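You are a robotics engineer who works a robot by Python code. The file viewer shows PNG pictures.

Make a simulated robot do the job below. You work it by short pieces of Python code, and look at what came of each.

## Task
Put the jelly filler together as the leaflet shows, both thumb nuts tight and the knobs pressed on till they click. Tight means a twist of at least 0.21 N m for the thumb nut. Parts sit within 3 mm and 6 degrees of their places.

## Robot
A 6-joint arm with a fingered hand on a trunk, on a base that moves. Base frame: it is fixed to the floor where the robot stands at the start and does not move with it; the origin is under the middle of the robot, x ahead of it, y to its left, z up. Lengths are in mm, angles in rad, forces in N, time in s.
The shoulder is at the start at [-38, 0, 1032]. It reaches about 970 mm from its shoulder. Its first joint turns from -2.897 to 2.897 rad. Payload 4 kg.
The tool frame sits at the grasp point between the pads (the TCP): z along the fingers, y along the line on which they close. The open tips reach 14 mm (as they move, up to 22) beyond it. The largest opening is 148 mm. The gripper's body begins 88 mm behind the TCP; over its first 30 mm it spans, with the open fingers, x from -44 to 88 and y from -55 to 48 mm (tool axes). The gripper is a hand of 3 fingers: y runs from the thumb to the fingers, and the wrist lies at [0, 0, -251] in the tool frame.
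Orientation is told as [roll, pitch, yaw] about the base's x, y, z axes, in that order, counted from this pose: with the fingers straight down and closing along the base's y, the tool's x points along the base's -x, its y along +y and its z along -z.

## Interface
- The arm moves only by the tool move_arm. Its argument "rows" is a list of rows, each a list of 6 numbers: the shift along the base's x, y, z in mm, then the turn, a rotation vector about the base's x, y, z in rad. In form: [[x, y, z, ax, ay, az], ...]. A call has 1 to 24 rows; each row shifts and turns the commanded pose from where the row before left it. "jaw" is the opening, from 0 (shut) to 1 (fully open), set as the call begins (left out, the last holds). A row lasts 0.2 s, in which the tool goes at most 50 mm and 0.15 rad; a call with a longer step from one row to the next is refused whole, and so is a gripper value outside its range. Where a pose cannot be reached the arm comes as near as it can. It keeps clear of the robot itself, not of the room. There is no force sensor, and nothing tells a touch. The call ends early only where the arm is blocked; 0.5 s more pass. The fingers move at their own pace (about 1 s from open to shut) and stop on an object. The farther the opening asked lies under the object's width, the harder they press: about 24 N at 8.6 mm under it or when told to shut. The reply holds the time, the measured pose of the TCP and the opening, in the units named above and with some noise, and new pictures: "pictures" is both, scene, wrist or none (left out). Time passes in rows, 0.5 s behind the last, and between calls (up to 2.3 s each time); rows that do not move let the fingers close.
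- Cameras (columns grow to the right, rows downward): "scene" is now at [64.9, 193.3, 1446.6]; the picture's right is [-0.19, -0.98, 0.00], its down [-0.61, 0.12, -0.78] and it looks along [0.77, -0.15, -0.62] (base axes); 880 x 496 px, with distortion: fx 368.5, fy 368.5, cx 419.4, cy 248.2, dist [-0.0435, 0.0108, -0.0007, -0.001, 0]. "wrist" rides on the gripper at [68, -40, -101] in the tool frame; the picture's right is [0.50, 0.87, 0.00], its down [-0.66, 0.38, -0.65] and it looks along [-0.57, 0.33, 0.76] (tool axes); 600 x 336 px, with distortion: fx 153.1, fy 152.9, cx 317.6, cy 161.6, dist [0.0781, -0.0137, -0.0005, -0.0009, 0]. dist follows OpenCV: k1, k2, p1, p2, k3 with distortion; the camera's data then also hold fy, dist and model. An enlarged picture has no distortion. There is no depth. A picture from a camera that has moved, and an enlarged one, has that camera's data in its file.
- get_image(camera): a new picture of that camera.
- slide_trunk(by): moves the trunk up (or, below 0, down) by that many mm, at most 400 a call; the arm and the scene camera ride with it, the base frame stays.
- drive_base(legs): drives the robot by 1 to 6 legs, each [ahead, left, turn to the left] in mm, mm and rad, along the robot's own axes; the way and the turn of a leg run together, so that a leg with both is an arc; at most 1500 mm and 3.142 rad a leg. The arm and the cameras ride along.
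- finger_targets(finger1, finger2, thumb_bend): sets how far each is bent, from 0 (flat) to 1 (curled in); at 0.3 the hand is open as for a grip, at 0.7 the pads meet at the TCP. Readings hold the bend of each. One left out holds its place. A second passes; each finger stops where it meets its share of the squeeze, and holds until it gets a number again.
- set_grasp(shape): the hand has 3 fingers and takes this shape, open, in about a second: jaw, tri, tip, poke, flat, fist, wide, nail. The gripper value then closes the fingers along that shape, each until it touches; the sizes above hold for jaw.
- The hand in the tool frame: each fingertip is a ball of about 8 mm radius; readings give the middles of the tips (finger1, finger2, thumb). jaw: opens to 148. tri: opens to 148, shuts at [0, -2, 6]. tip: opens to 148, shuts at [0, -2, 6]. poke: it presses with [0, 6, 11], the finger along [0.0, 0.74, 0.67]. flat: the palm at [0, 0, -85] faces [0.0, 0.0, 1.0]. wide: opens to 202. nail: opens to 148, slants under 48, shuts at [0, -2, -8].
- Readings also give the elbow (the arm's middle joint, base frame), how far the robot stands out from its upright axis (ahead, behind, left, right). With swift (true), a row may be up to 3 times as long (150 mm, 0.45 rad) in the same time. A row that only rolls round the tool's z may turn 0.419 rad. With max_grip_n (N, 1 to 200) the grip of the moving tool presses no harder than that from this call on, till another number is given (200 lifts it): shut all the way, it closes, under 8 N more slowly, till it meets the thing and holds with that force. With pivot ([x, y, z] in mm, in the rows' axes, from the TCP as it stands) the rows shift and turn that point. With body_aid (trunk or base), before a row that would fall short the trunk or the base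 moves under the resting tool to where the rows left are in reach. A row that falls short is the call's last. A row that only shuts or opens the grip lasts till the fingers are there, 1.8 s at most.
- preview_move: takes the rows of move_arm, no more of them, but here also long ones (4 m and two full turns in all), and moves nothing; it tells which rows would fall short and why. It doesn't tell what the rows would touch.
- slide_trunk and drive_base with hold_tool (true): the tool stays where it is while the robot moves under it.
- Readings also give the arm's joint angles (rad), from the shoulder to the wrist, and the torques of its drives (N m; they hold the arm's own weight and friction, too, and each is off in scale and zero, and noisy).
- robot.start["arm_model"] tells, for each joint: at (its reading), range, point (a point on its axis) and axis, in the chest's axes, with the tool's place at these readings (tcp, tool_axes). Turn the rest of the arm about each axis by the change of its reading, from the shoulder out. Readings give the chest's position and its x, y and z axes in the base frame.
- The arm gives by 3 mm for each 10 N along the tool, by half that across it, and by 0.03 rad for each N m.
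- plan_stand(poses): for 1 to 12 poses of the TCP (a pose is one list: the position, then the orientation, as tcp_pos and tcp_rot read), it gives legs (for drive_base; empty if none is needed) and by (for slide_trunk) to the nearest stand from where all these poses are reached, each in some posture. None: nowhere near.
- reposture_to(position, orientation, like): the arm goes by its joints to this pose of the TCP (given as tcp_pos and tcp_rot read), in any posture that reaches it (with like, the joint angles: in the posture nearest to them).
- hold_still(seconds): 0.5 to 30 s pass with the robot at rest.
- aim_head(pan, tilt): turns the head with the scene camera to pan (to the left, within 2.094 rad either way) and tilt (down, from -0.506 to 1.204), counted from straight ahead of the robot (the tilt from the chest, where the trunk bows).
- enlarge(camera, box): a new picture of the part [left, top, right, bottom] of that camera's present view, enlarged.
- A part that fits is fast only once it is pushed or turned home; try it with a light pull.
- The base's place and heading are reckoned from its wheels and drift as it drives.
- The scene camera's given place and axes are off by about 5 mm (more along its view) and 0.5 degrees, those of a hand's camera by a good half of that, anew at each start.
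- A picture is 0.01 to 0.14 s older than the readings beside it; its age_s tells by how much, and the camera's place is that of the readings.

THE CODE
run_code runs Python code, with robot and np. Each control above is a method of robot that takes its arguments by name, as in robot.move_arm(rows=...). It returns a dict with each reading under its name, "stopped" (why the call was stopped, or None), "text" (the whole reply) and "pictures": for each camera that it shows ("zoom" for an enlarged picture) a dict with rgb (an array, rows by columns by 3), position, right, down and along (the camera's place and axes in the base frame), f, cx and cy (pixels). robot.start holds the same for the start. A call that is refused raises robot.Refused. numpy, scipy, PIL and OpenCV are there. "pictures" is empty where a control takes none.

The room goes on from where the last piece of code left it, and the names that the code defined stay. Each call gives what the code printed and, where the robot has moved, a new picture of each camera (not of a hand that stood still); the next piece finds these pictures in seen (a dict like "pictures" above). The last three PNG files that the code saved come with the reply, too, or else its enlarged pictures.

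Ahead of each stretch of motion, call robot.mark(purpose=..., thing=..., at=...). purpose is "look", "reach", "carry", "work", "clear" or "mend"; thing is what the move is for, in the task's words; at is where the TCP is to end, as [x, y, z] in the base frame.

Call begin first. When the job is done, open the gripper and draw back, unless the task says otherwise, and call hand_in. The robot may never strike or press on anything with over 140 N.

Request:
begin()

```text
The code runs in /workdir/runs/start0.
time_s: 0.0
tcp_pos: [275.0, -311.0, 1186.4]
tcp_rot: [0.0, -0.001, 0.0]
gripper_width: 147.9
shape: jaw
bend: [0.3, 0.3, 0.3]
fingertips: [[70.5, 41.3, 5.9], [-71.6, 41.1, 6.0], [0.3, -81.8, 6.0]]
joint angles: [0.929, 0.035, 0.0, 1.403, 0.148, 1.59, -2.487]
joint torques: [1.0, -10.65, 0.63, -7.44, -0.07, 0.0, 0.11]
elbow: [60.6, -40.2, 1389.7]
trunk travel left (down, up): [-182.0, 135.0]
robot x, y, heading: [-6.5, -0.1, -0.002]
stands out: [358.0, 312.0, 349.0, 402.0]
chest position: [-68.2, 0.1, 1037.9]
chest axes: [[0.9827, 0.0, -0.1851], [0.0, 1.0, 0.0], [0.1851, 0.0, 0.9827]]
head pan, tilt: [-0.188, 0.668]
at 0 s; pictures: scene, wrist
```

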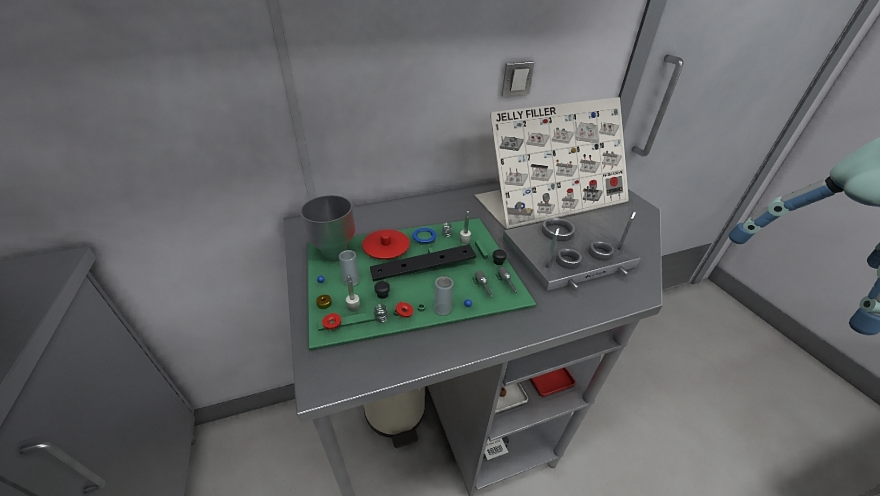

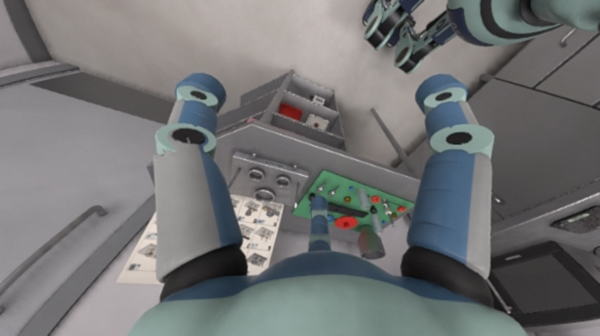

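```python
import numpy as np, json
from PIL import Image
print(robot.start.keys())
for k,v in robot.start.items():
    if k!='pictures': print(k, v)
r=robot.enlarge(camera='scene', box=[485,90,635,230])
z=r['pictures']['zoom']; print(z['rgb'].shape, {k:v for k,v in z.items() if k!='rgb'})
Image.fromarray(z['rgb']).save('leaf.png')
r=robot.enlarge(camera='scene', box=[295,185,545,355])
z=r['pictures']['zoom']; print(z['rgb'].shape, {k:v for k,v in z.items() if k!='rgb'})
Image.fromarray(z['rgb']).save('mat.png')
r=robot.enlarge(camera='scene', box=[495,195,655,305])
z=r['pictures']['zoom']; print(z['rgb'].shape, {k:v for k,v in z.items() if k!='rgb'})
Image.fromarray(z['rgb']).save('base.png')
```

```text
dict_keys(['stopped', 'text', 'time_s', 'tcp_pos', 'tcp_rot', 'gripper_width', 'shape', 'bend', 'fingertips', 'joint angles', 'joint torques', 'elbow', 'trunk travel left (down, up)', 'robot x, y, heading', 'stands out', 'chest position', 'chest axes', 'head pan, tilt', 'pictures', 'arm_model'])
stopped None
text time_s: 0.0
tcp_pos: [275.0, -311.0, 1186.4]
tcp_rot: [0.0, -0.001, 0.0]
gripper_width: 147.9
shape: jaw
bend: [0.3, 0.3, 0.3]
fingertips: [[70.5, 41.3, 5.9], [-71.6, 41.1, 6.0], [0.3, -81.8, 6.0]]
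joint angles: [0.929, 0.035, 0.0, 1.403, 0.148, 1.59, -2.487]
joint torques: [1.0, -10.65, 0.63, -7.44, -0.07, 0.0, 0.11]
elbow: [60.6, -40.2, 1389.7]
trunk travel left (down, up): [-182.0, 135.0]
robot x, y, heading: [-6.5, -0.1, -0.002]
stands out: [358.0, 312.0, 349.0, 402.0]
chest position: [-68.2, 0.1, 1037.9]
chest axes: [[0.9827, 0.0, -0.1851], [0.0, 1.0, 0.0], [0.1851, 0.0, 0.9827]]
head pan, tilt: [-0.188, 0.668]
time_s 0.0
tcp_pos [275.0, -311.0, 1186.4]
tcp_rot [0.0, -0.001, 0.0]
gripper_width 147.9
shape jaw
bend [0.3, 0.3, 0.3]
fingertips [[70.5, 41.3, 5.9], [-71.6, 41.1, 6.0], [0.3, -81.8, 6.0]]
joint angles [0.929, 0.035, 0.0, 1.403, 0.148, 1.59, -2.487]
joint torques [1.0, -10.65, 0.63, -7.44, -0.07, 0.0, 0.11]
elbow [60.6, -40.2, 1389.7]
trunk travel left (down, up) [-182.0, 135.0]
robot x, y, heading [-6.5, -0.1, -0.002]
stands out [358.0, 312.0, 349.0, 402.0]
chest position [-68.2, 0.1, 1037.9]
chest axes [[0.9827, 0.0, -0.1851], [0.0, 1.0, 0.0], [0.1851, 0.0, 0.9827]]
head pan, tilt [-0.188, 0.668]
arm_model {'at': [0.92886, 0.03421, 0.0, 1.40412, 0.14853, 1.59069, -2.48762], 'range': [[-2.86234, 2.86234], [-1.46608, 2.05949], [0.0, 0.0], [0.03491, 2.56563], [-2.86234, 2.86234], [-2.00713, 2.00713], [-3.00197, 3.00197]], 'point': [[30.0, 0.0, -167.5], [30.0, 0.0, 0.0], [32.3, -3.1, 112.3], [60.4, -40.7, 372.9], [123.1, -124.5, 425.2], [262.6, -311.1, 456.2], [275.5, -311.1, 387.4]], 'axis': [[0.0, 0.0, -1.0], [0.8009, 0.5988, 0.0], [0.0, 0.0, 0.0], [0.8009, 0.5988, 0.0], [0.5935, -0.7939, 0.132], [0.7804, 0.6078, 0.1466], [0.1849, -0.0003, -0.9828]], 'slides': [False, False, False, False, False, False, False], 'tcp': [308.9, -311.1, 209.8], 'tool_axes': [[-0.9828, 0.0007, -0.1849], [0.0007, 1.0, -0.0002], [0.1849, -0.0003, -0.9828]]}
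(497, 880, 3) {'position': array([  64.9,  193.3, 1446.6]), 'right': array([-0.1874, -0.9823,  0.    ]), 'down': array([-0.6087,  0.1161, -0.7849]), 'along': array([ 0.771 , -0.1471, -0.6196]), 'f': 1279.9, 'cx': -57.0, 'cy': 560.7, 'age_s': 0.032}
(497, 880, 3) {'position': array([  64.9,  193.3, 1446.6]), 'right': array([-0.1874, -0.9823,  0.    ]), 'down': array([-0.6087,  0.1161, -0.7849]), 'along': array([ 0.771 , -0.1471, -0.6196]), 'f': 1069.2, 'cx': 437.6, 'cy': 184.3, 'age_s': 0.032}
(497, 880, 3) {'position': array([  64.9,  193.3, 1446.6]), 'right': array([-0.1874, -0.9823,  0.    ]), 'down': array([-0.6087,  0.1161, -0.7849]), 'along': array([ 0.771 , -0.1471, -0.6196]), 'f': 1635.3, 'cx': -261.4, 'cy': 239.8, 'age_s': 0.032}
at 0 s; pictures: leaf.png, mat.png, base.png
```

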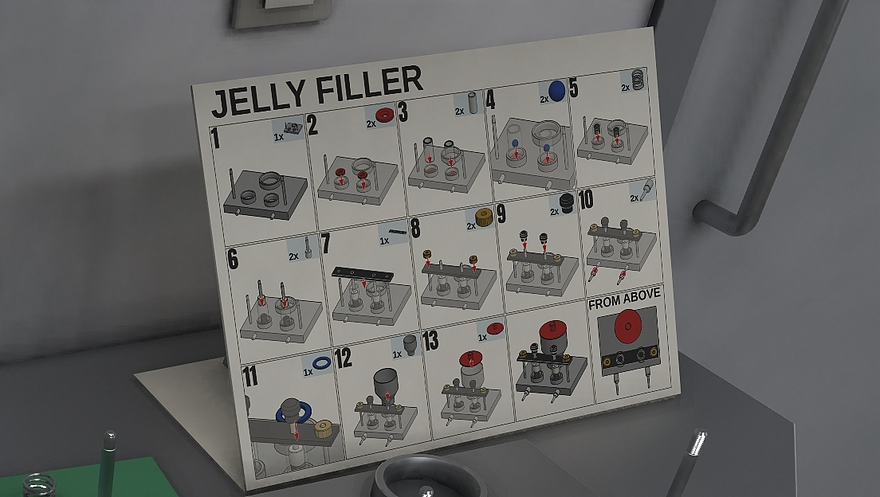

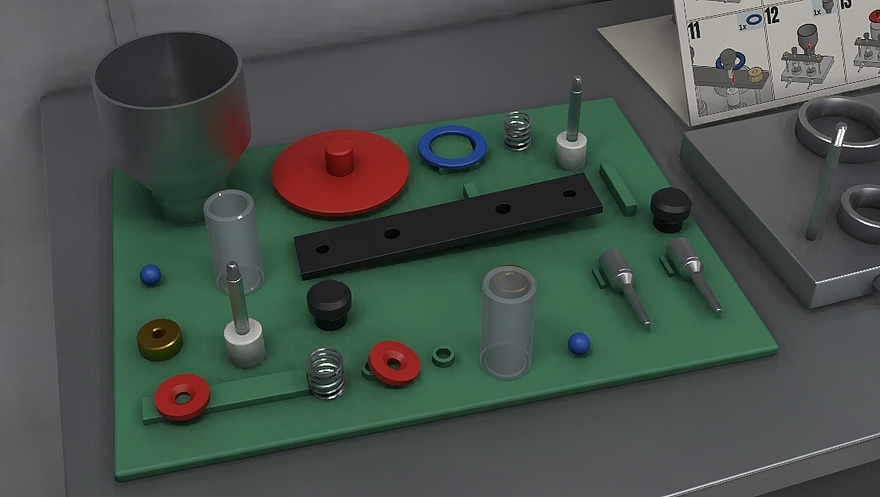

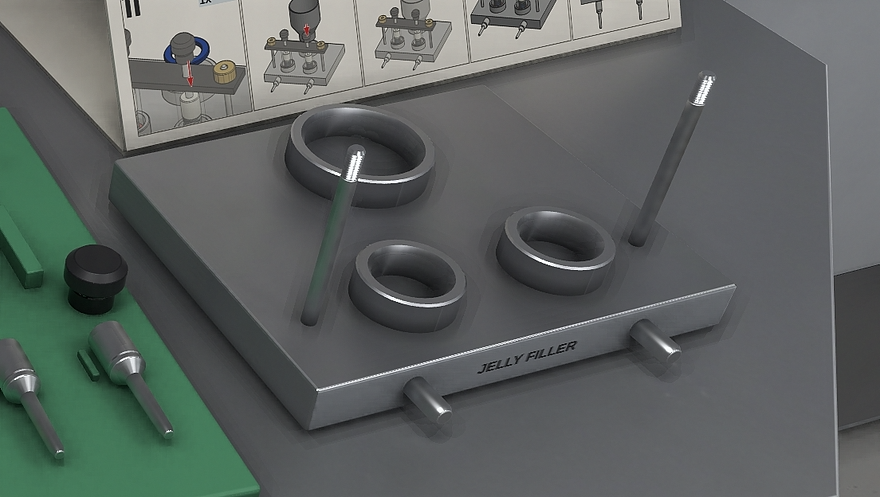

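```python
def zoom(box,name=None,cam='scene',up=1):
    r=robot.enlarge(camera=cam, box=[float(b) for b in box])
    z=r['pictures']['zoom']
    if name:
        im=Image.fromarray(z['rgb'])
        if up!=1: im=im.resize((int(im.width*up),int(im.height*up)),Image.LANCZOS)
        im.save(name)
    return z
z=zoom([492,112,572,157],'l1.png',up=1.5)
z=zoom([548,103,628,148],'l2.png',up=1.5)
z=zoom([495,145,575,190],'l3.png',up=1.5)
```

```text
at 0 s; pictures: l1.png, l2.png, l3.png
```

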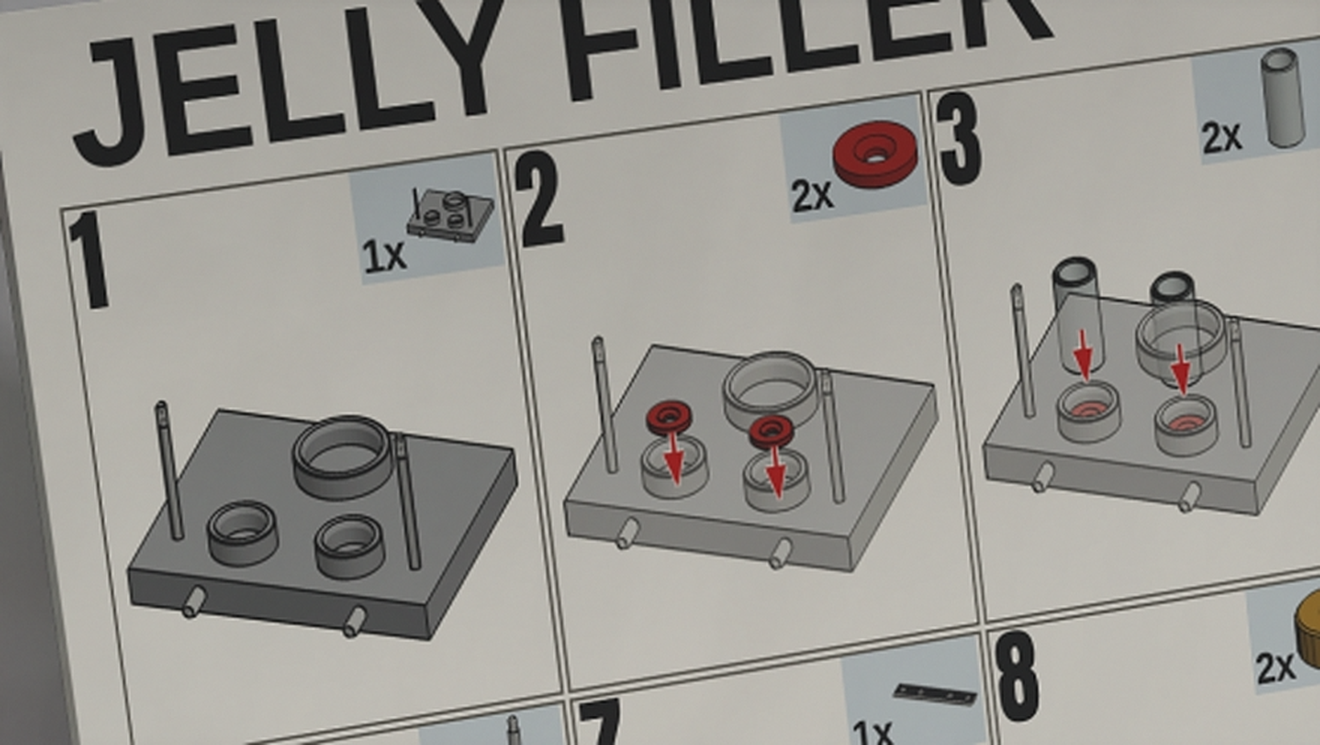

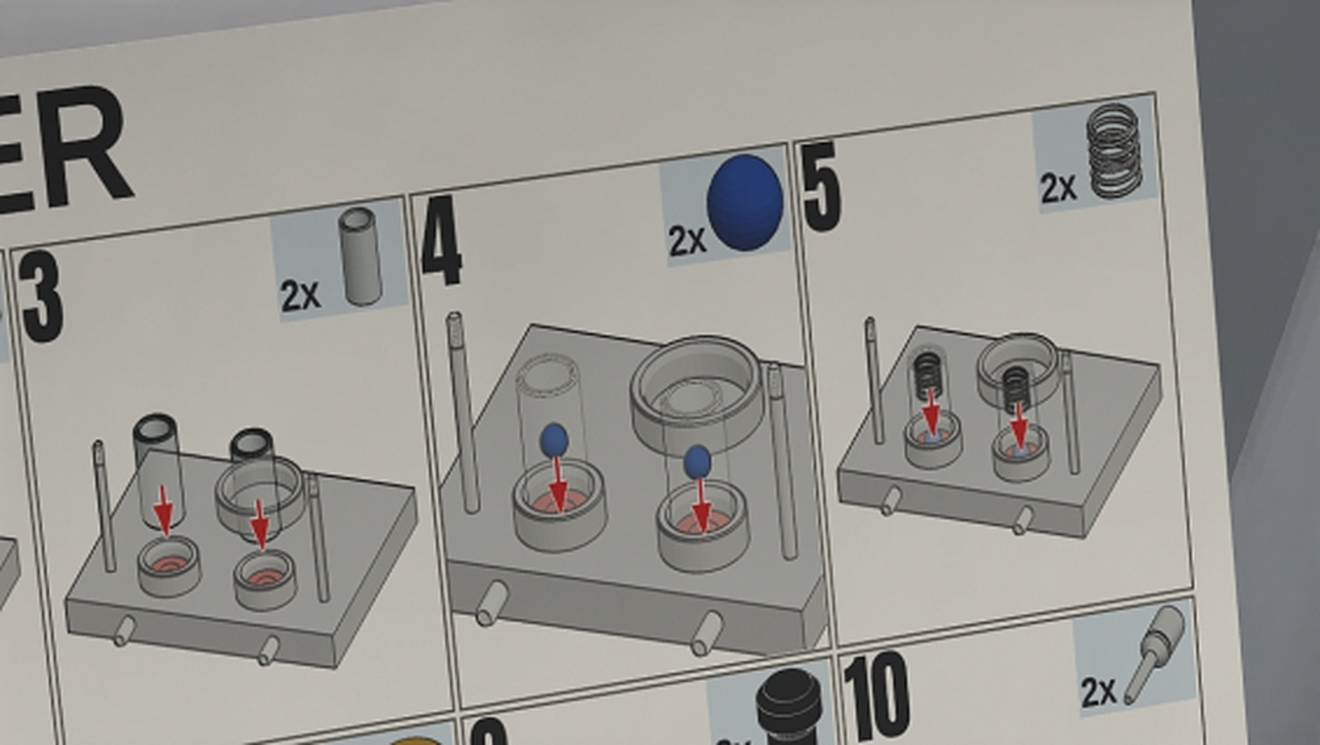

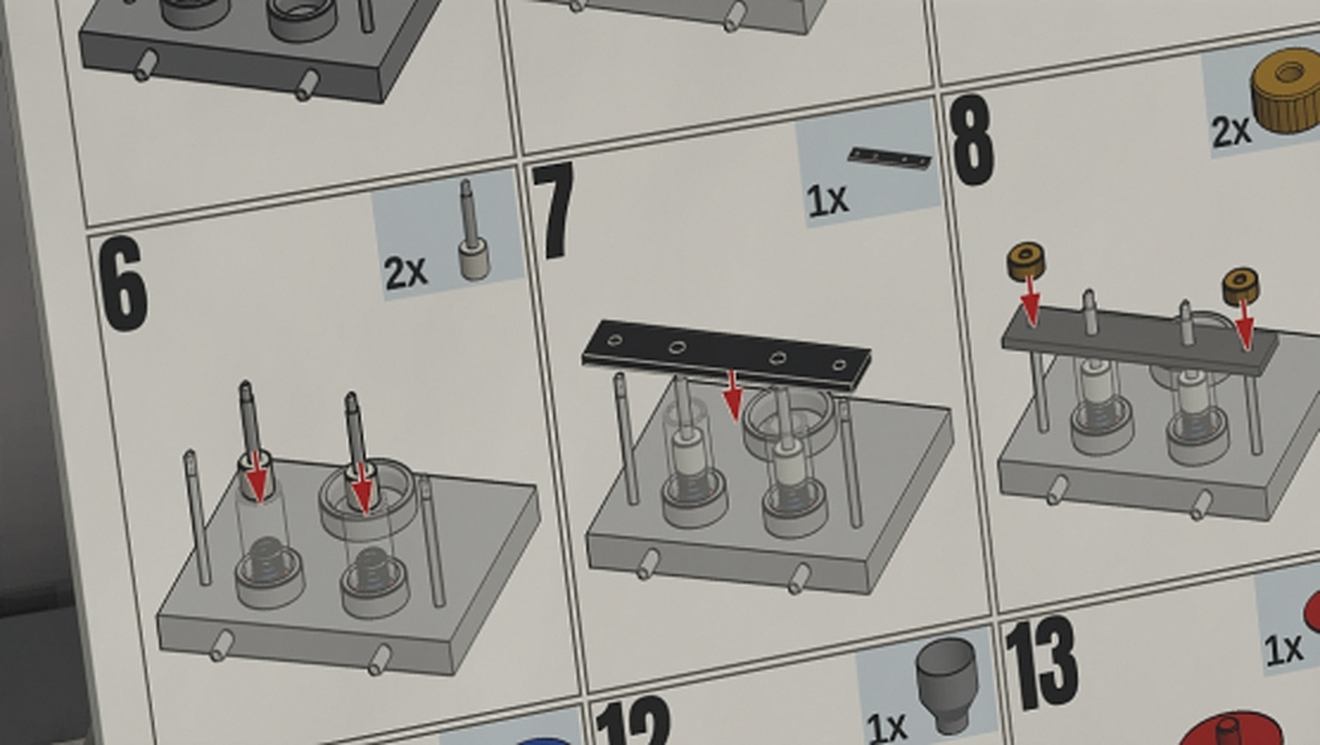

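```python
z=zoom([550,135,630,180],'l1.png',up=1.5)
z=zoom([498,180,578,225],'l2.png',up=1.5)
z=zoom([555,168,635,213],'l3.png',up=1.5)
```

```text
at 0 s; pictures: l1.png, l2.png, l3.png
```

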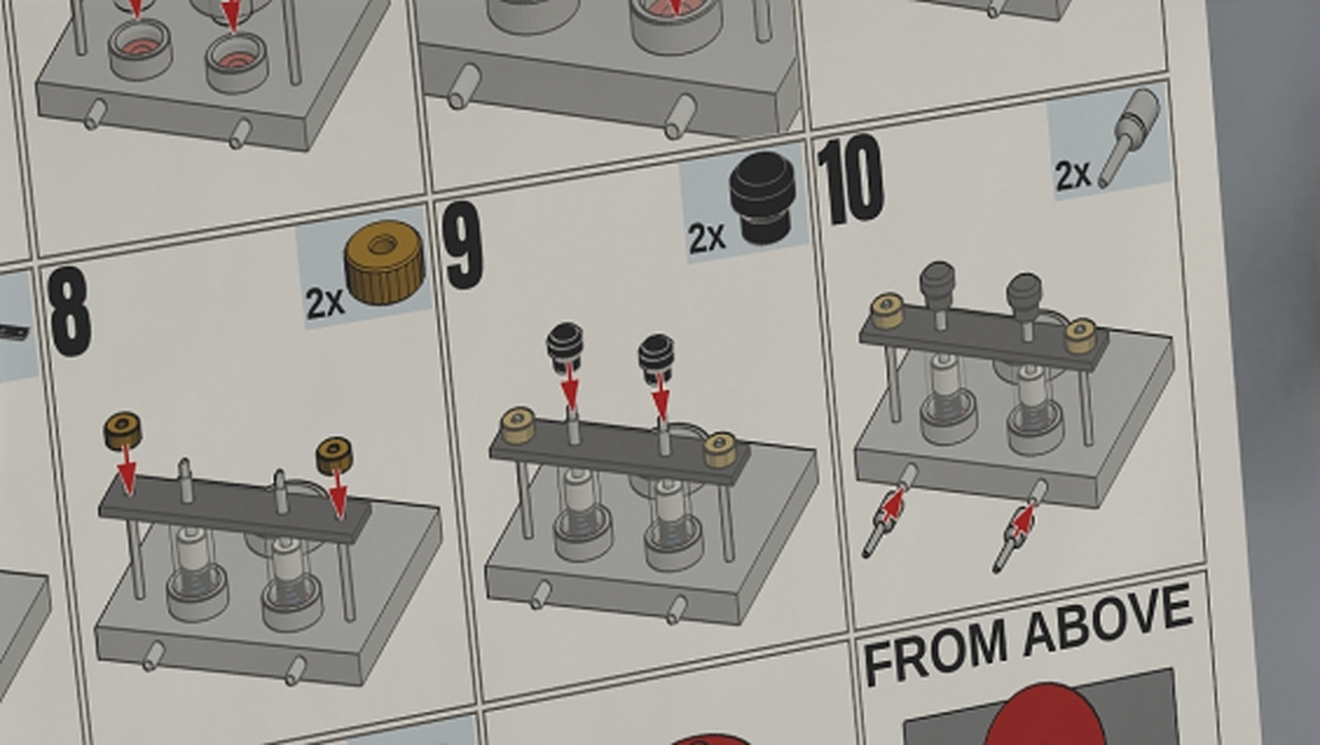

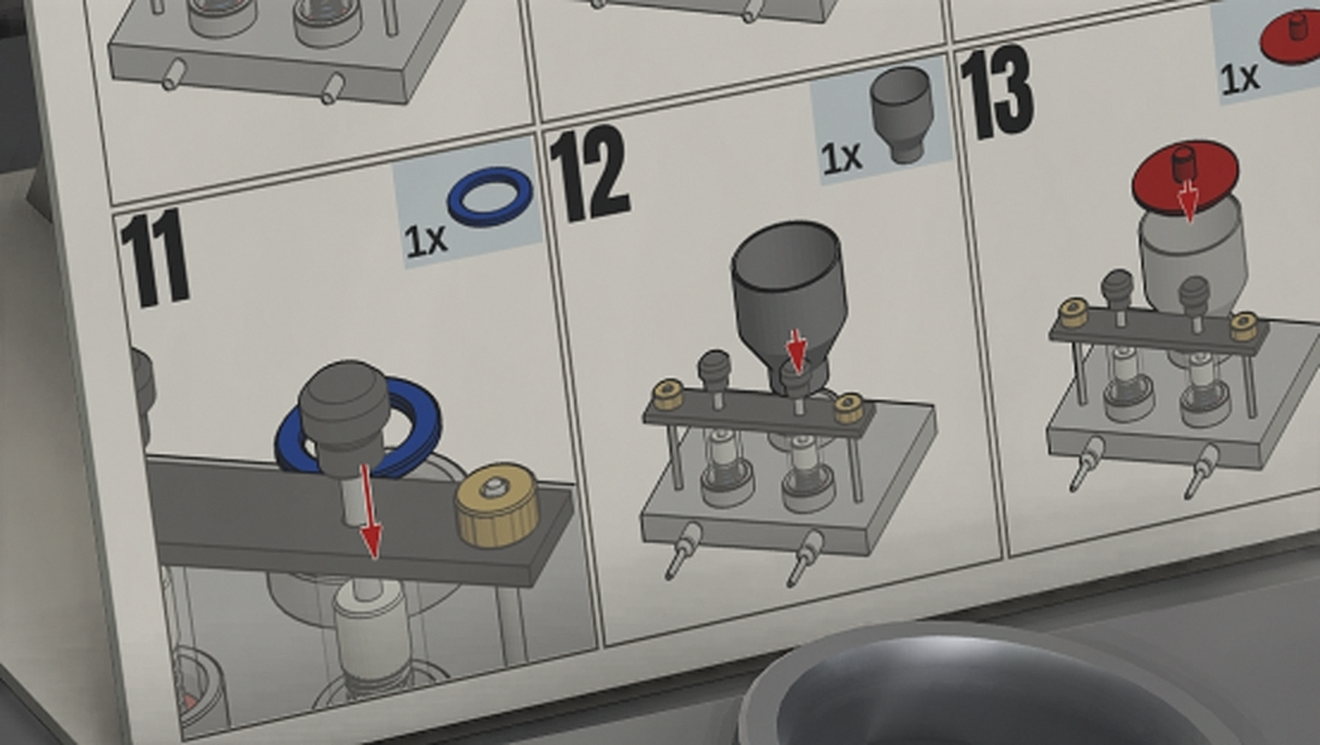

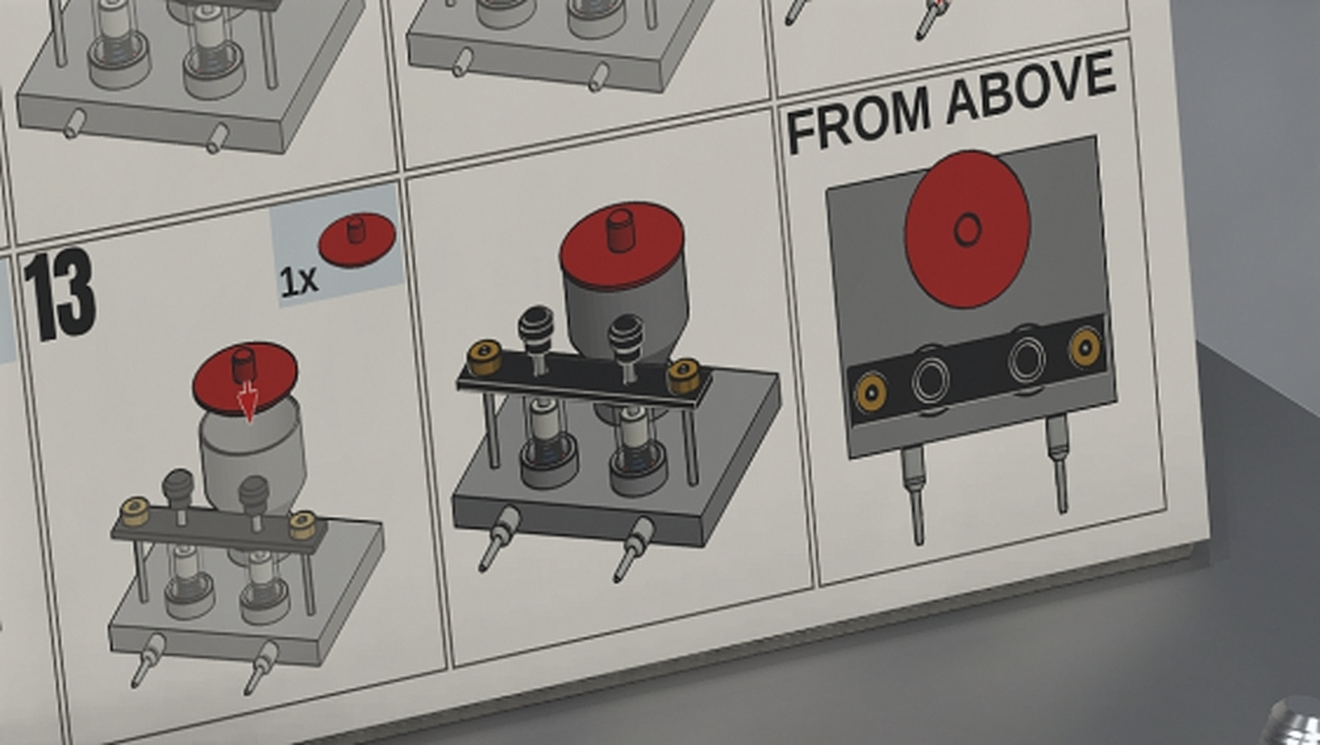

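```python
z=zoom([305,265,425,345],'l1.png',up=1.5)
z=zoom([410,245,530,325],'l2.png',up=1.5)
z=zoom([355,200,495,285],'l3.png',up=1.5)
```

```text
at 0 s; pictures: l1.png, l2.png, l3.png
```

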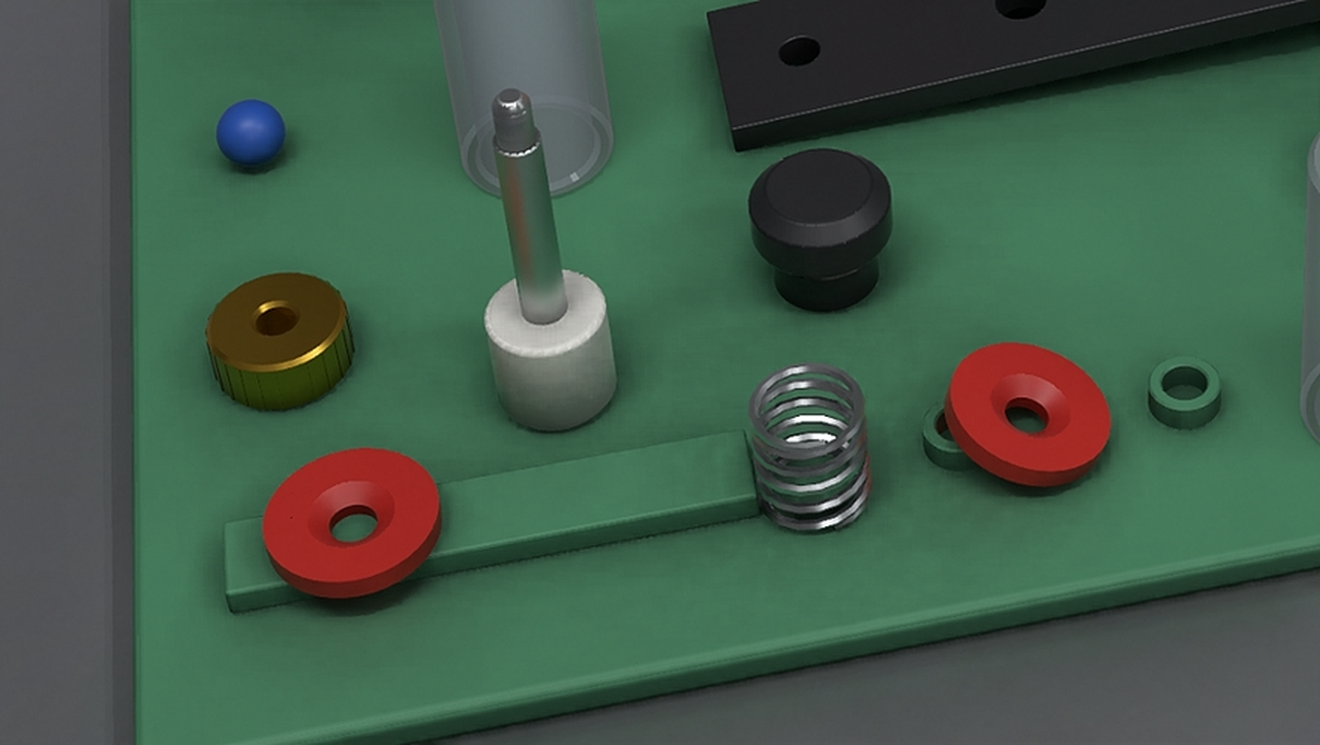

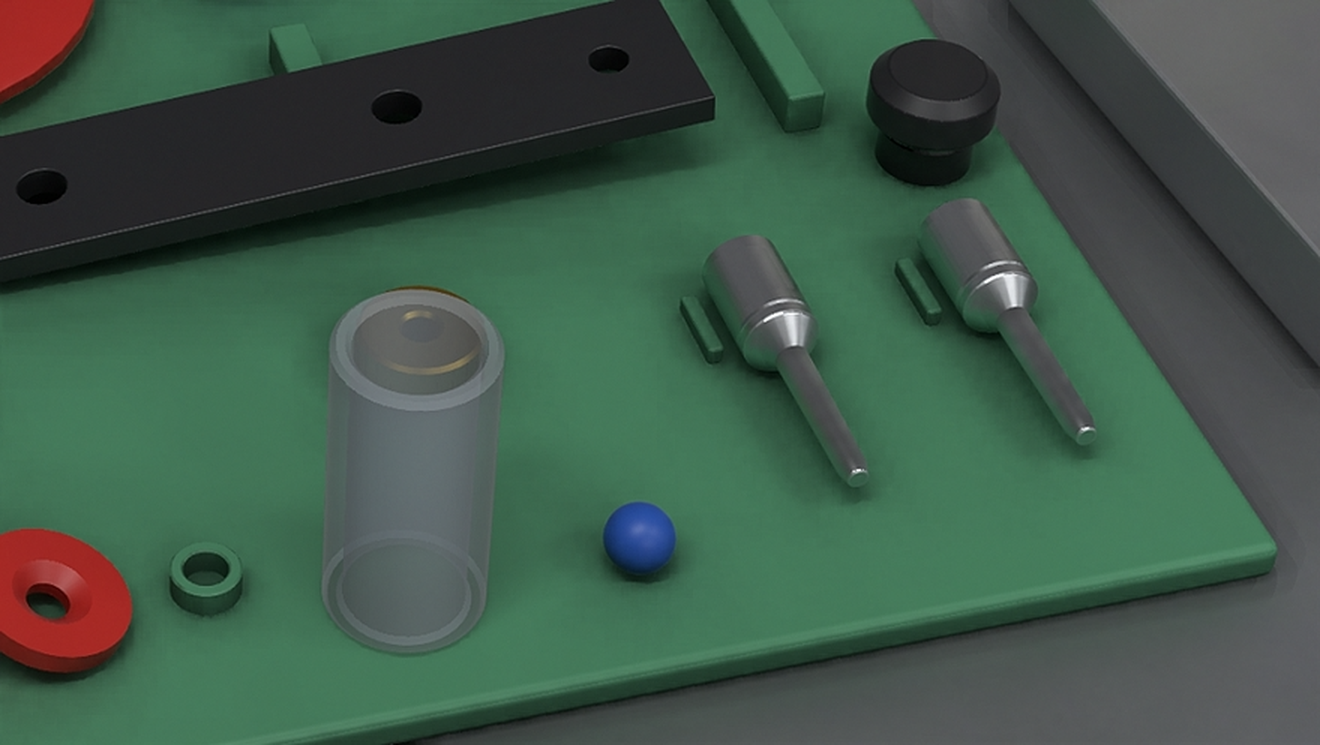

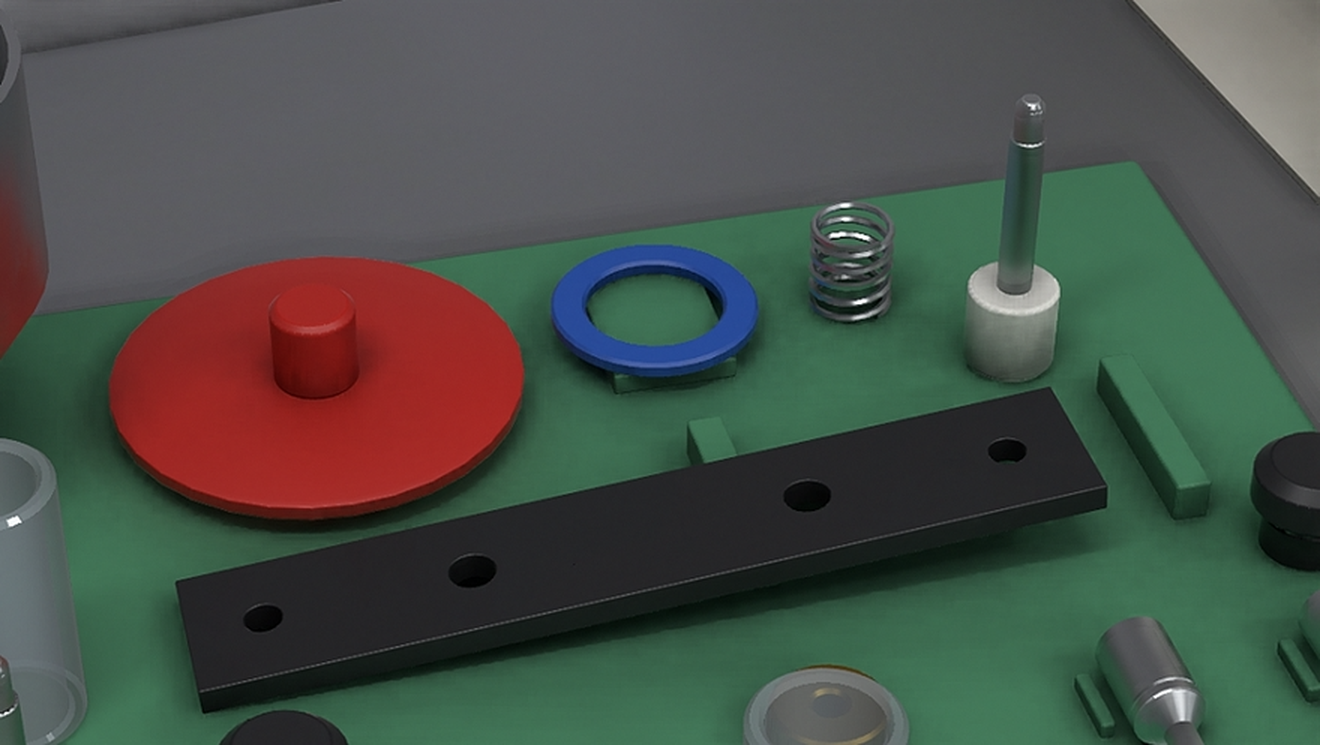

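```python
import time, cv2, os
print({k:v for k,v in robot.start['pictures']['wrist'].items() if k!='rgb'})
print({k:v for k,v in robot.start['pictures']['scene'].items() if k!='rgb'})
zw1=zoom([215,140,325,210],'l1.png',cam='wrist',up=1.5)
zw2=zoom([290,160,420,240],'l2.png',cam='wrist',up=1.5)
zw3=zoom([340,0,600,100],'l3.png',cam='wrist',up=1.)
print({k:v for k,v in zw1.items() if k!='rgb'}, zw1['rgb'].shape)
print({k:v for k,v in zw2.items() if k!='rgb'})
print(os.getcwd())
```

```text
{'position': array([ 206.1, -349.4, 1289.2]), 'right': array([-0.4988,  0.8668,  0.001 ]), 'down': array([0.6568, 0.3773, 0.6529]), 'along': array([ 0.5655,  0.3263, -0.7575]), 'f': 153.1, 'cx': 317.6, 'cy': 161.6, 'fy': 152.9, 'dist': array([ 0.0781, -0.0137, -0.0005, -0.0009,  0.    ]), 'model': 'radial', 'age_s': 0.028}
{'position': array([  64.9,  193.3, 1446.6]), 'right': array([-0.1874, -0.9823,  0.    ]), 'down': array([-0.6087,  0.1161, -0.7849]), 'along': array([ 0.771 , -0.1471, -0.6196]), 'f': 368.5, 'cx': 419.4, 'cy': 248.2, 'fy': 368.5, 'dist': array([-0.0435,  0.0108, -0.0007, -0.001 ,  0.    ]), 'model': 'radial', 'age_s': 0.032}
{'position': array([ 206.1, -349.4, 1289.2]), 'right': array([-0.4988,  0.8668,  0.001 ]), 'down': array([0.6568, 0.3773, 0.6529]), 'along': array([ 0.5655,  0.3263, -0.7575]), 'f': 728.4, 'cx': 518.7, 'cy': 102.7, 'age_s': 0.028} (332, 600, 3)
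{'position': array([ 206.1, -349.4, 1289.2]), 'right': array([-0.4988,  0.8668,  0.001 ]), 'down': array([0.6568, 0.3773, 0.6529]), 'along': array([ 0.5655,  0.3263, -0.7575]), 'f': 647.3, 'cx': 147.7, 'cy': 6.6, 'age_s': 0.028}
/workdir/runs/start0
at 0 s; pictures: l1.png, l2.png, l3.png
```

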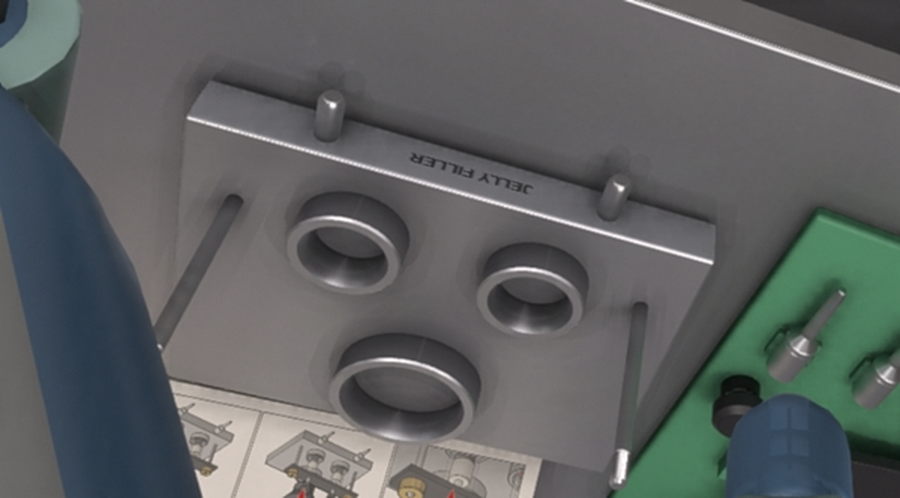

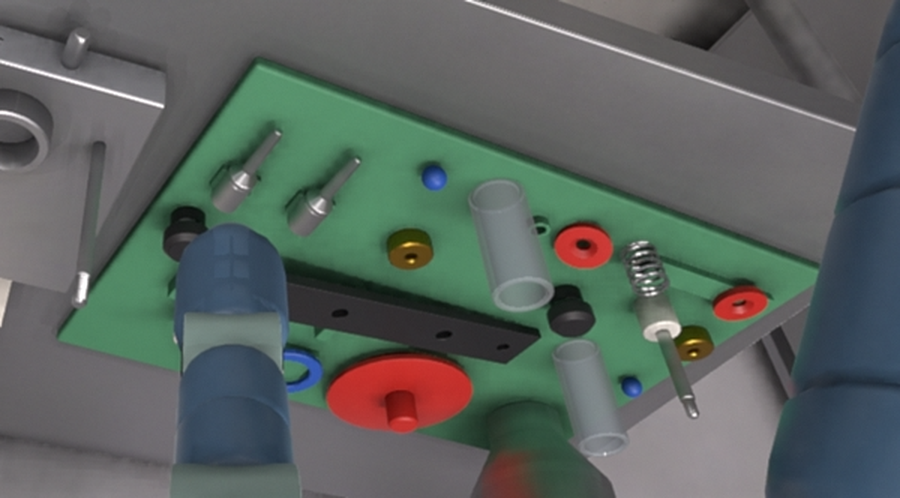

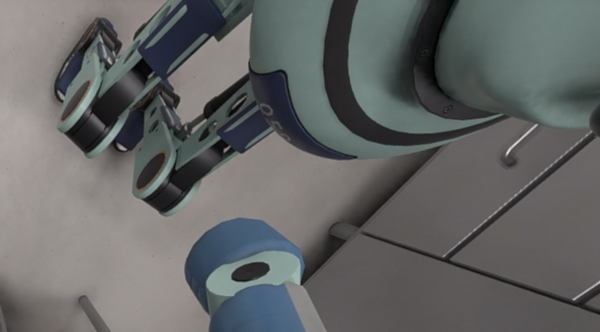

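```python
from scipy.spatial.transform import Rotation as Rot
np.set_printoptions(precision=2, suppress=True, linewidth=160)
def camR(p):
    R=np.array([p['right'],p['down'],p['along']],float).T
    u,s,vt=np.linalg.svd(R); return u@vt
def ray(p,uv,up=1):
    u,v=(np.array(uv,float)+0.5)/up-0.5
    if 'dist' in p:
        K=np.array([[p['f'],0,p['cx']],[0,p.get('fy',p['f']),p['cy']],[0,0,1]])
        x,y=cv2.undistortPoints(np.array([[[u,v]]]),K,np.array(p['dist'],float))[0,0]
    else:
        x,y=(u-p['cx'])/p['f'],(v-p['cy'])/p['f']
    d=camR(p)@np.array([x,y,1.]); return np.array(p['position'],float), d/np.linalg.norm(d)
def proj(p,X,up=1):
    X=np.atleast_2d(np.array(X,float)); Y=(X-p['position'])@camR(p)
    x=Y[:,0]/Y[:,2]; y=Y[:,1]/Y[:,2]
    if 'dist' in p:
        k1,k2,p1,p2,k3=p['dist']; r2=x*x+y*y; s=1+k1*r2+k2*r2**2+k3*r2**3
        x,y=x*s+2*p1*x*y+p2*(r2+2*x*x), y*s+p1*(r2+2*y*y)+2*p2*x*y
    uv=np.c_[p['f']*x+p['cx'],p.get('fy',p['f'])*y+p['cy']]
    return (uv+0.5)*up-0.5
def onz(p,uv,z,up=1):
    o,d=ray(p,uv,up); return o+d*(z-o[2])/d[2]
def tri(rays):
    A=np.zeros((3,3));b=np.zeros(3)
    for o,d in rays:
        M=np.eye(3)-np.outer(d,d);A+=M;b+=M@o
    X=np.linalg.solve(A,b)
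    return X,[float(np.round(np.linalg.norm(np.cross(X-o,d)),2)) for o,d in rays]
zs_mat=zoom([295,185,545,355]); zs_base=zoom([495,195,655,305])
S0=dict(mat=zs_mat,base=zs_base,w1=zw1,w2=zw2)
pairs={'ball1':((579,344),(434,177)),'ball2':((150,274),(631,387)),'matFR':((777,349),(259,60)),'matBR':((614,99),(58,337)),
'seat1':((182,395),(741,304)),'seat2':((394,362),(584,246)),'nut1':((158,333),(694,352)),'pist1':((233,264),(694,415)),'lidtop':((339,144),(403,425)),'noz1':((647,324),(358,158)),'noz2':((718,311),(279,131)),
'tube1top':((509,284),(523,293)),'tube2top':((230,205),(603,444)),'holeL':((322,249),(503,347)),'hole2':((392,233),(444,335)),'hole3':((503,208),(339,313))}
for k,(a,b) in pairs.items():
    print(k,*tri([ray(zs_mat,a),ray(zw2,b,1.5)]))
pairs={'FLtop':((317,390),(714,263)),'FRtop':((736,286),(188,117)),'FLbot':((309,430),(715,225)),'sockL':((409,273),(530,301)),'sockR':((560,237),(344,254)),'sockH':((361,143),(402,403)),'rodL':((357,149),(619,486)),'rodLb':((309,321),(640,307)),'rodRb':((636,242),(234,200)),'spL':((445,416),(622,180)),'spR':((675,352),(333,96))}
for k,(a,b) in pairs.items():
    print(k,*tri([ray(zs_base,a),ray(zw1,b,1.5)]))
```

```text
ball1 [550.04   0.91 900.3 ] [0.51, 0.51]
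ball2 [674.91 293.85 903.01] [0.58, 0.58]
matFR [ 529.27 -138.95  887.95] [1.27, 1.27]
matBR [ 848.27 -123.03  892.92] [0.32, 0.32]
seat1 [548.23 270.29 906.68] [1.4, 1.4]
seat2 [555.05 129.75 902.82] [0.74, 0.74]
nut1 [606.4  286.11 909.17] [0.53, 0.53]
pist1 [586.85 227.31 980.83] [0.71, 0.71]
lidtop [774.49 140.08 929.29] [0.96, 0.96]
noz1 [558.06 -51.24 901.52] [0.76, 0.76]
noz2 [ 561.39 -105.69  901.21] [0.55, 0.55]
tube1top [550.68  53.41 965.85] [0.81, 0.81]
tube2top [664.69 227.91 967.7 ] [0.25, 0.25]
holeL [678.44 165.77 903.47] [0.43, 0.43]
hole2 [681.43 111.29 908.15] [0.45, 0.45]
hole3 [687.75  22.43 914.2 ] [0.43, 0.43]
FLtop [ 564.7  -179.57  913.37] [0.25, 0.25]
FRtop [ 596.39 -423.82  913.81] [0.43, 0.43]
FLbot [ 563.52 -180.82  888.01] [0.14, 0.14]
sockL [ 619.73 -252.46  928.63] [0.56, 0.56]
sockR [ 630.03 -341.09  930.48] [0.51, 0.51]
sockH [ 728.13 -282.44  930.25] [0.28, 0.28]
rodL [ 611.05 -197.27 1018.36] [0.33, 0.33]
rodLb [ 611.07 -197.95  914.33] [0.22, 0.22]
rodRb [ 637.75 -395.42  914.1 ] [0.22, 0.22]
spL [ 547.5  -239.    901.55] [0.55, 0.55]
spR [ 565.47 -372.4   902.75] [1.22, 1.22]
at 0 s; pictures: 017_zoom.png, 018_zoom.png
```

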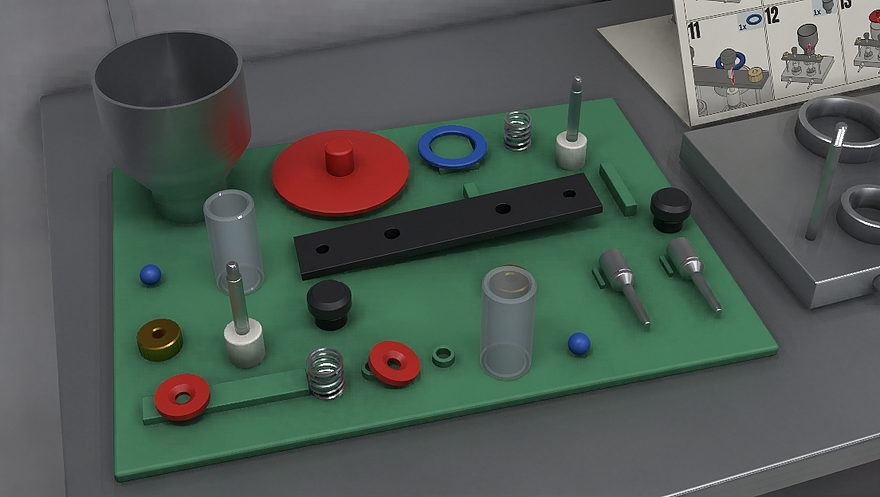

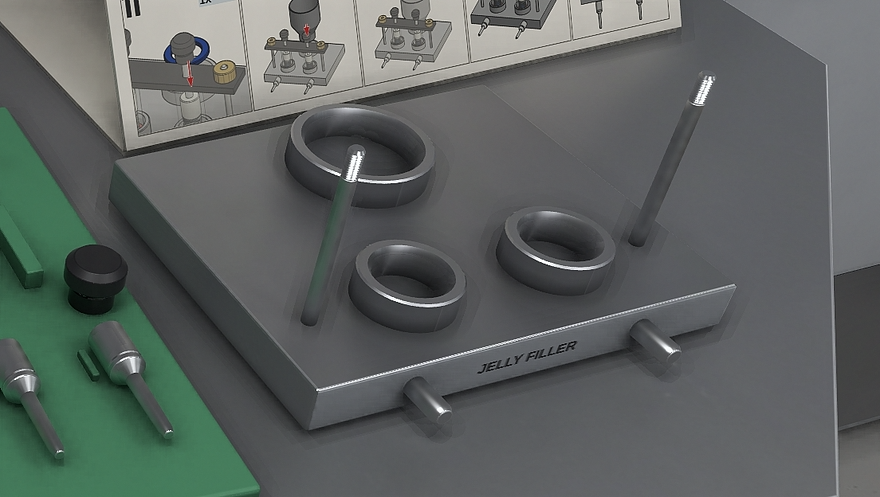

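```python
sp=robot.start['pictures']['scene']
for n,uv in dict(FL=(299,413),FR=(661,305),BL=(284,218),R2=(660,210),mid=(500,356)).items(): print(n,onz(sp,uv,888))
for n,uv,zz in [('hopbase',(192,200),893),('hoptop',(168,77),1010),('gasket',(452,146),903),('spr2',(517,118),922),('pist2',(577,78),981),('knob1',(329,293),920),('knob2',(671,200),920),('spr1',(325,360),922)]: print(n,onz(zs_mat,uv,zz))
for n,uv in dict(leafBL=(505,229),leafBR=(628,203),leafback=(475,195)).items(): print(n,onz(sp,uv,888))
poses=[[548,270,905,0,0,0],[675,294,900,0,0,0],[790,255,1000,0,0,0],[790,255,1100,0,0,0],[810,0,910,0,0,0],[790,-90,960,0,0,0],[630,-341,920,0,0,0],[638,-395,1060,0,0,0],[728,-282,1180,0,0,0],[530,-380,902,0,0,0],[550,0,900,0,0,0]]
r=robot.plan_stand(poses=poses); print(r['text'])
```

```text
FL [383.99 325.17 888.  ]
FR [ 477.97 -397.57  888.  ]
BL [960.84 400.62 888.  ]
R2 [ 803.85 -652.84  888.  ]
mid [426.27 -22.89 888.  ]
hopbase [771.06 263.69 893.  ]
hoptop [ 774.71  265.09 1010.  ]
gasket [791.15  42.14 903.  ]
spr2 [795.18 -15.49 922.  ]
pist2 [758.73 -53.17 981.  ]
knob1 [613.12 166.56 920.  ]
knob2 [ 666.58 -106.91  920.  ]
spr1 [548.92 176.08 922.  ]
leafBL [ 797.71 -175.5   888.  ]
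leafBR [ 855.44 -583.7   888.  ]
leafback [ 981.73 -151.53  888.  ]
legs: None
by: None
at 0 s; pictures: scene, wrist
```

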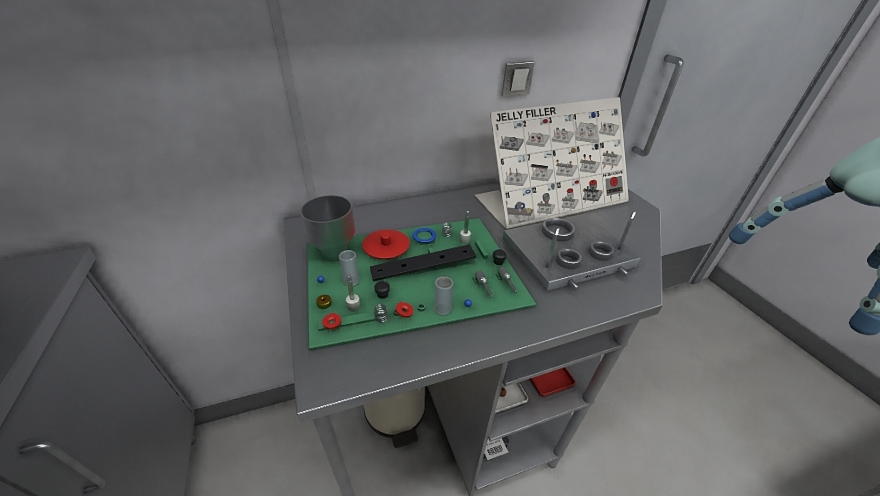

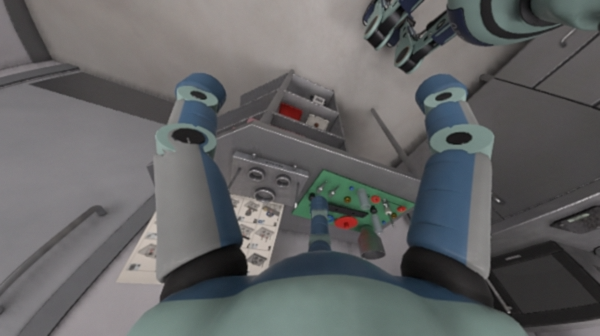

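```python
AM=robot.start['arm_model']
q0=np.array(AM['at']); rng=np.array(AM['range']); Pj=np.array(AM['point']); Aj=np.array(AM['axis'])
def fk_chest(q):
    R=np.eye(3); t=np.zeros(3); pts=[]
    for i in range(7):
        pts.append(R@Pj[i]+t)
        if i==2: continue
        Ri=Rot.from_rotvec(Aj[i]/np.linalg.norm(Aj[i])*(q[i]-q0[i])).as_matrix()
        ti=Pj[i]-Ri@Pj[i]
        t=R@ti+t; R=R@Ri
    return R@np.array(AM['tcp'])+t, R@np.array(AM['tool_axes']).T, np.array(pts)
R0=np.diag([-1.,1,-1])
def rpy2R(r): return Rot.from_euler('xyz',r).as_matrix()@R0
def R2rpy(R): return Rot.from_matrix(R@R0.T).as_euler('xyz')
def fk(q,cp,cA):
    p,R,pts=fk_chest(q); C=np.array(cA).T
    return C@p+cp, C@R, pts@C.T+cp
cp=np.array(robot.start['chest position']); cA=np.array(robot.start['chest axes'])
print(fk(robot.start['joint angles'],cp,cA))
for nm,ps in dict(a=poses[:1],b=poses[1:2],c=poses[2:3],d=poses[3:4],e=poses[4:5],f=poses[6:7],g=poses[7:8],h=poses[8:9],i=poses[9:10],j=[poses[k] for k in (0,1,6,7,9,10)],k=[poses[k] for k in (0,1,4,5,6,7,9,10)],l=[poses[k] for k in (2,3,8)]).items():
    r=robot.plan_stand(poses=ps); print(nm,r['text'].replace('\n',' '))
```

```text
(array([ 274.37, -311.54, 1186.94]), array([[-1.,  0., -0.],
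       [ 0.,  1., -0.],
       [ 0., -0., -1.]]), array([[ -69.72,    0.1 ,  867.74],
       [ -38.72,    0.1 , 1032.35],
       [ -15.62,   -3.07, 1142.27],
       [  60.34,  -40.84, 1393.1 ],
       [ 131.62, -124.64, 1432.93],
       [ 274.43, -311.25, 1437.65],
       [ 274.38, -311.33, 1367.65]]))
a legs: [[75.0, 75.0, 0.0]] by: 0.0
b legs: [[150.0, 150.0, 0.0]] by: 100.0
c legs: [[525.0, 600.0, 0.0], [0.0, 0.0, 0.524]] by: 0.0
d legs: [[525.0, 600.0, 0.0], [0.0, 0.0, 0.524]] by: 0.0
e legs: [[675.0, 525.0, 0.0]] by: -100.0
f legs: [[150.0, -150.0, 0.0]] by: 0.0
g legs: [[150.0, -225.0, 0.0]] by: 100.0
h legs: [[225.0, -450.0, 0.0]] by: 100.0
i legs: [[150.0, 0.0, 0.0]] by: 0.0
j legs: [[150.0, -75.0, 0.0]] by: 100.0
k legs: [[150.0, -75.0, 0.0]] by: 100.0
l legs: None by: None
at 0 s; pictures: scene, wrist
```

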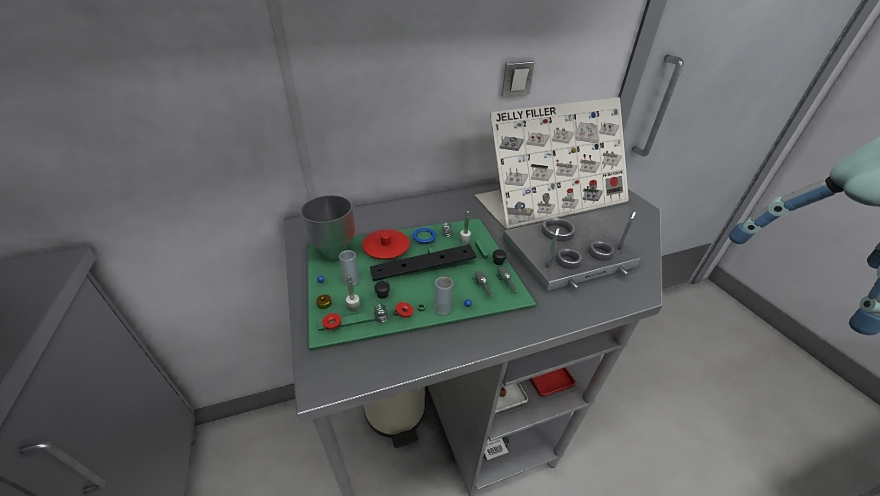

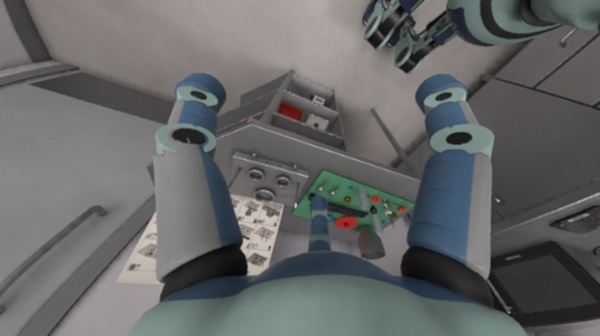

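```python
robot.mark(purpose='reach',thing='valve seat',at=[548,270,1000])
r=robot.slide_trunk(by=125,hold_tool=True); print(r['text'])
```

```text
time_s: 2.6
tcp_pos: [274.5, -311.5, 1185.1]
tcp_rot: [0.0, 0.0, 0.0]
gripper_width: 147.9
shape: jaw
bend: [0.3, 0.3, 0.3]
fingertips: [[70.5, 41.3, 5.9], [-71.6, 41.1, 6.0], [0.3, -81.8, 6.0]]
joint angles: [0.873, 0.075, 0.0, 1.812, 0.07, 1.201, -2.466]
joint torques: [0.32, -10.68, 0.53, -7.69, 0.02, 0.06, 0.08]
elbow: [61.4, -50.2, 1526.1]
trunk travel left (down, up): [-307.0, 10.0]
robot x, y, heading: [-6.4, -0.1, -0.002]
stands out: [357.0, 260.0, 349.0, 402.0]
chest position: [-41.3, -0.8, 1162.8]
chest axes: [[0.9963, 0.0, -0.0859], [0.0, 1.0, 0.0], [0.0859, 0.0, 0.9963]]
head pan, tilt: [-0.188, 0.668]
at 3 s; pictures: scene, wrist
```

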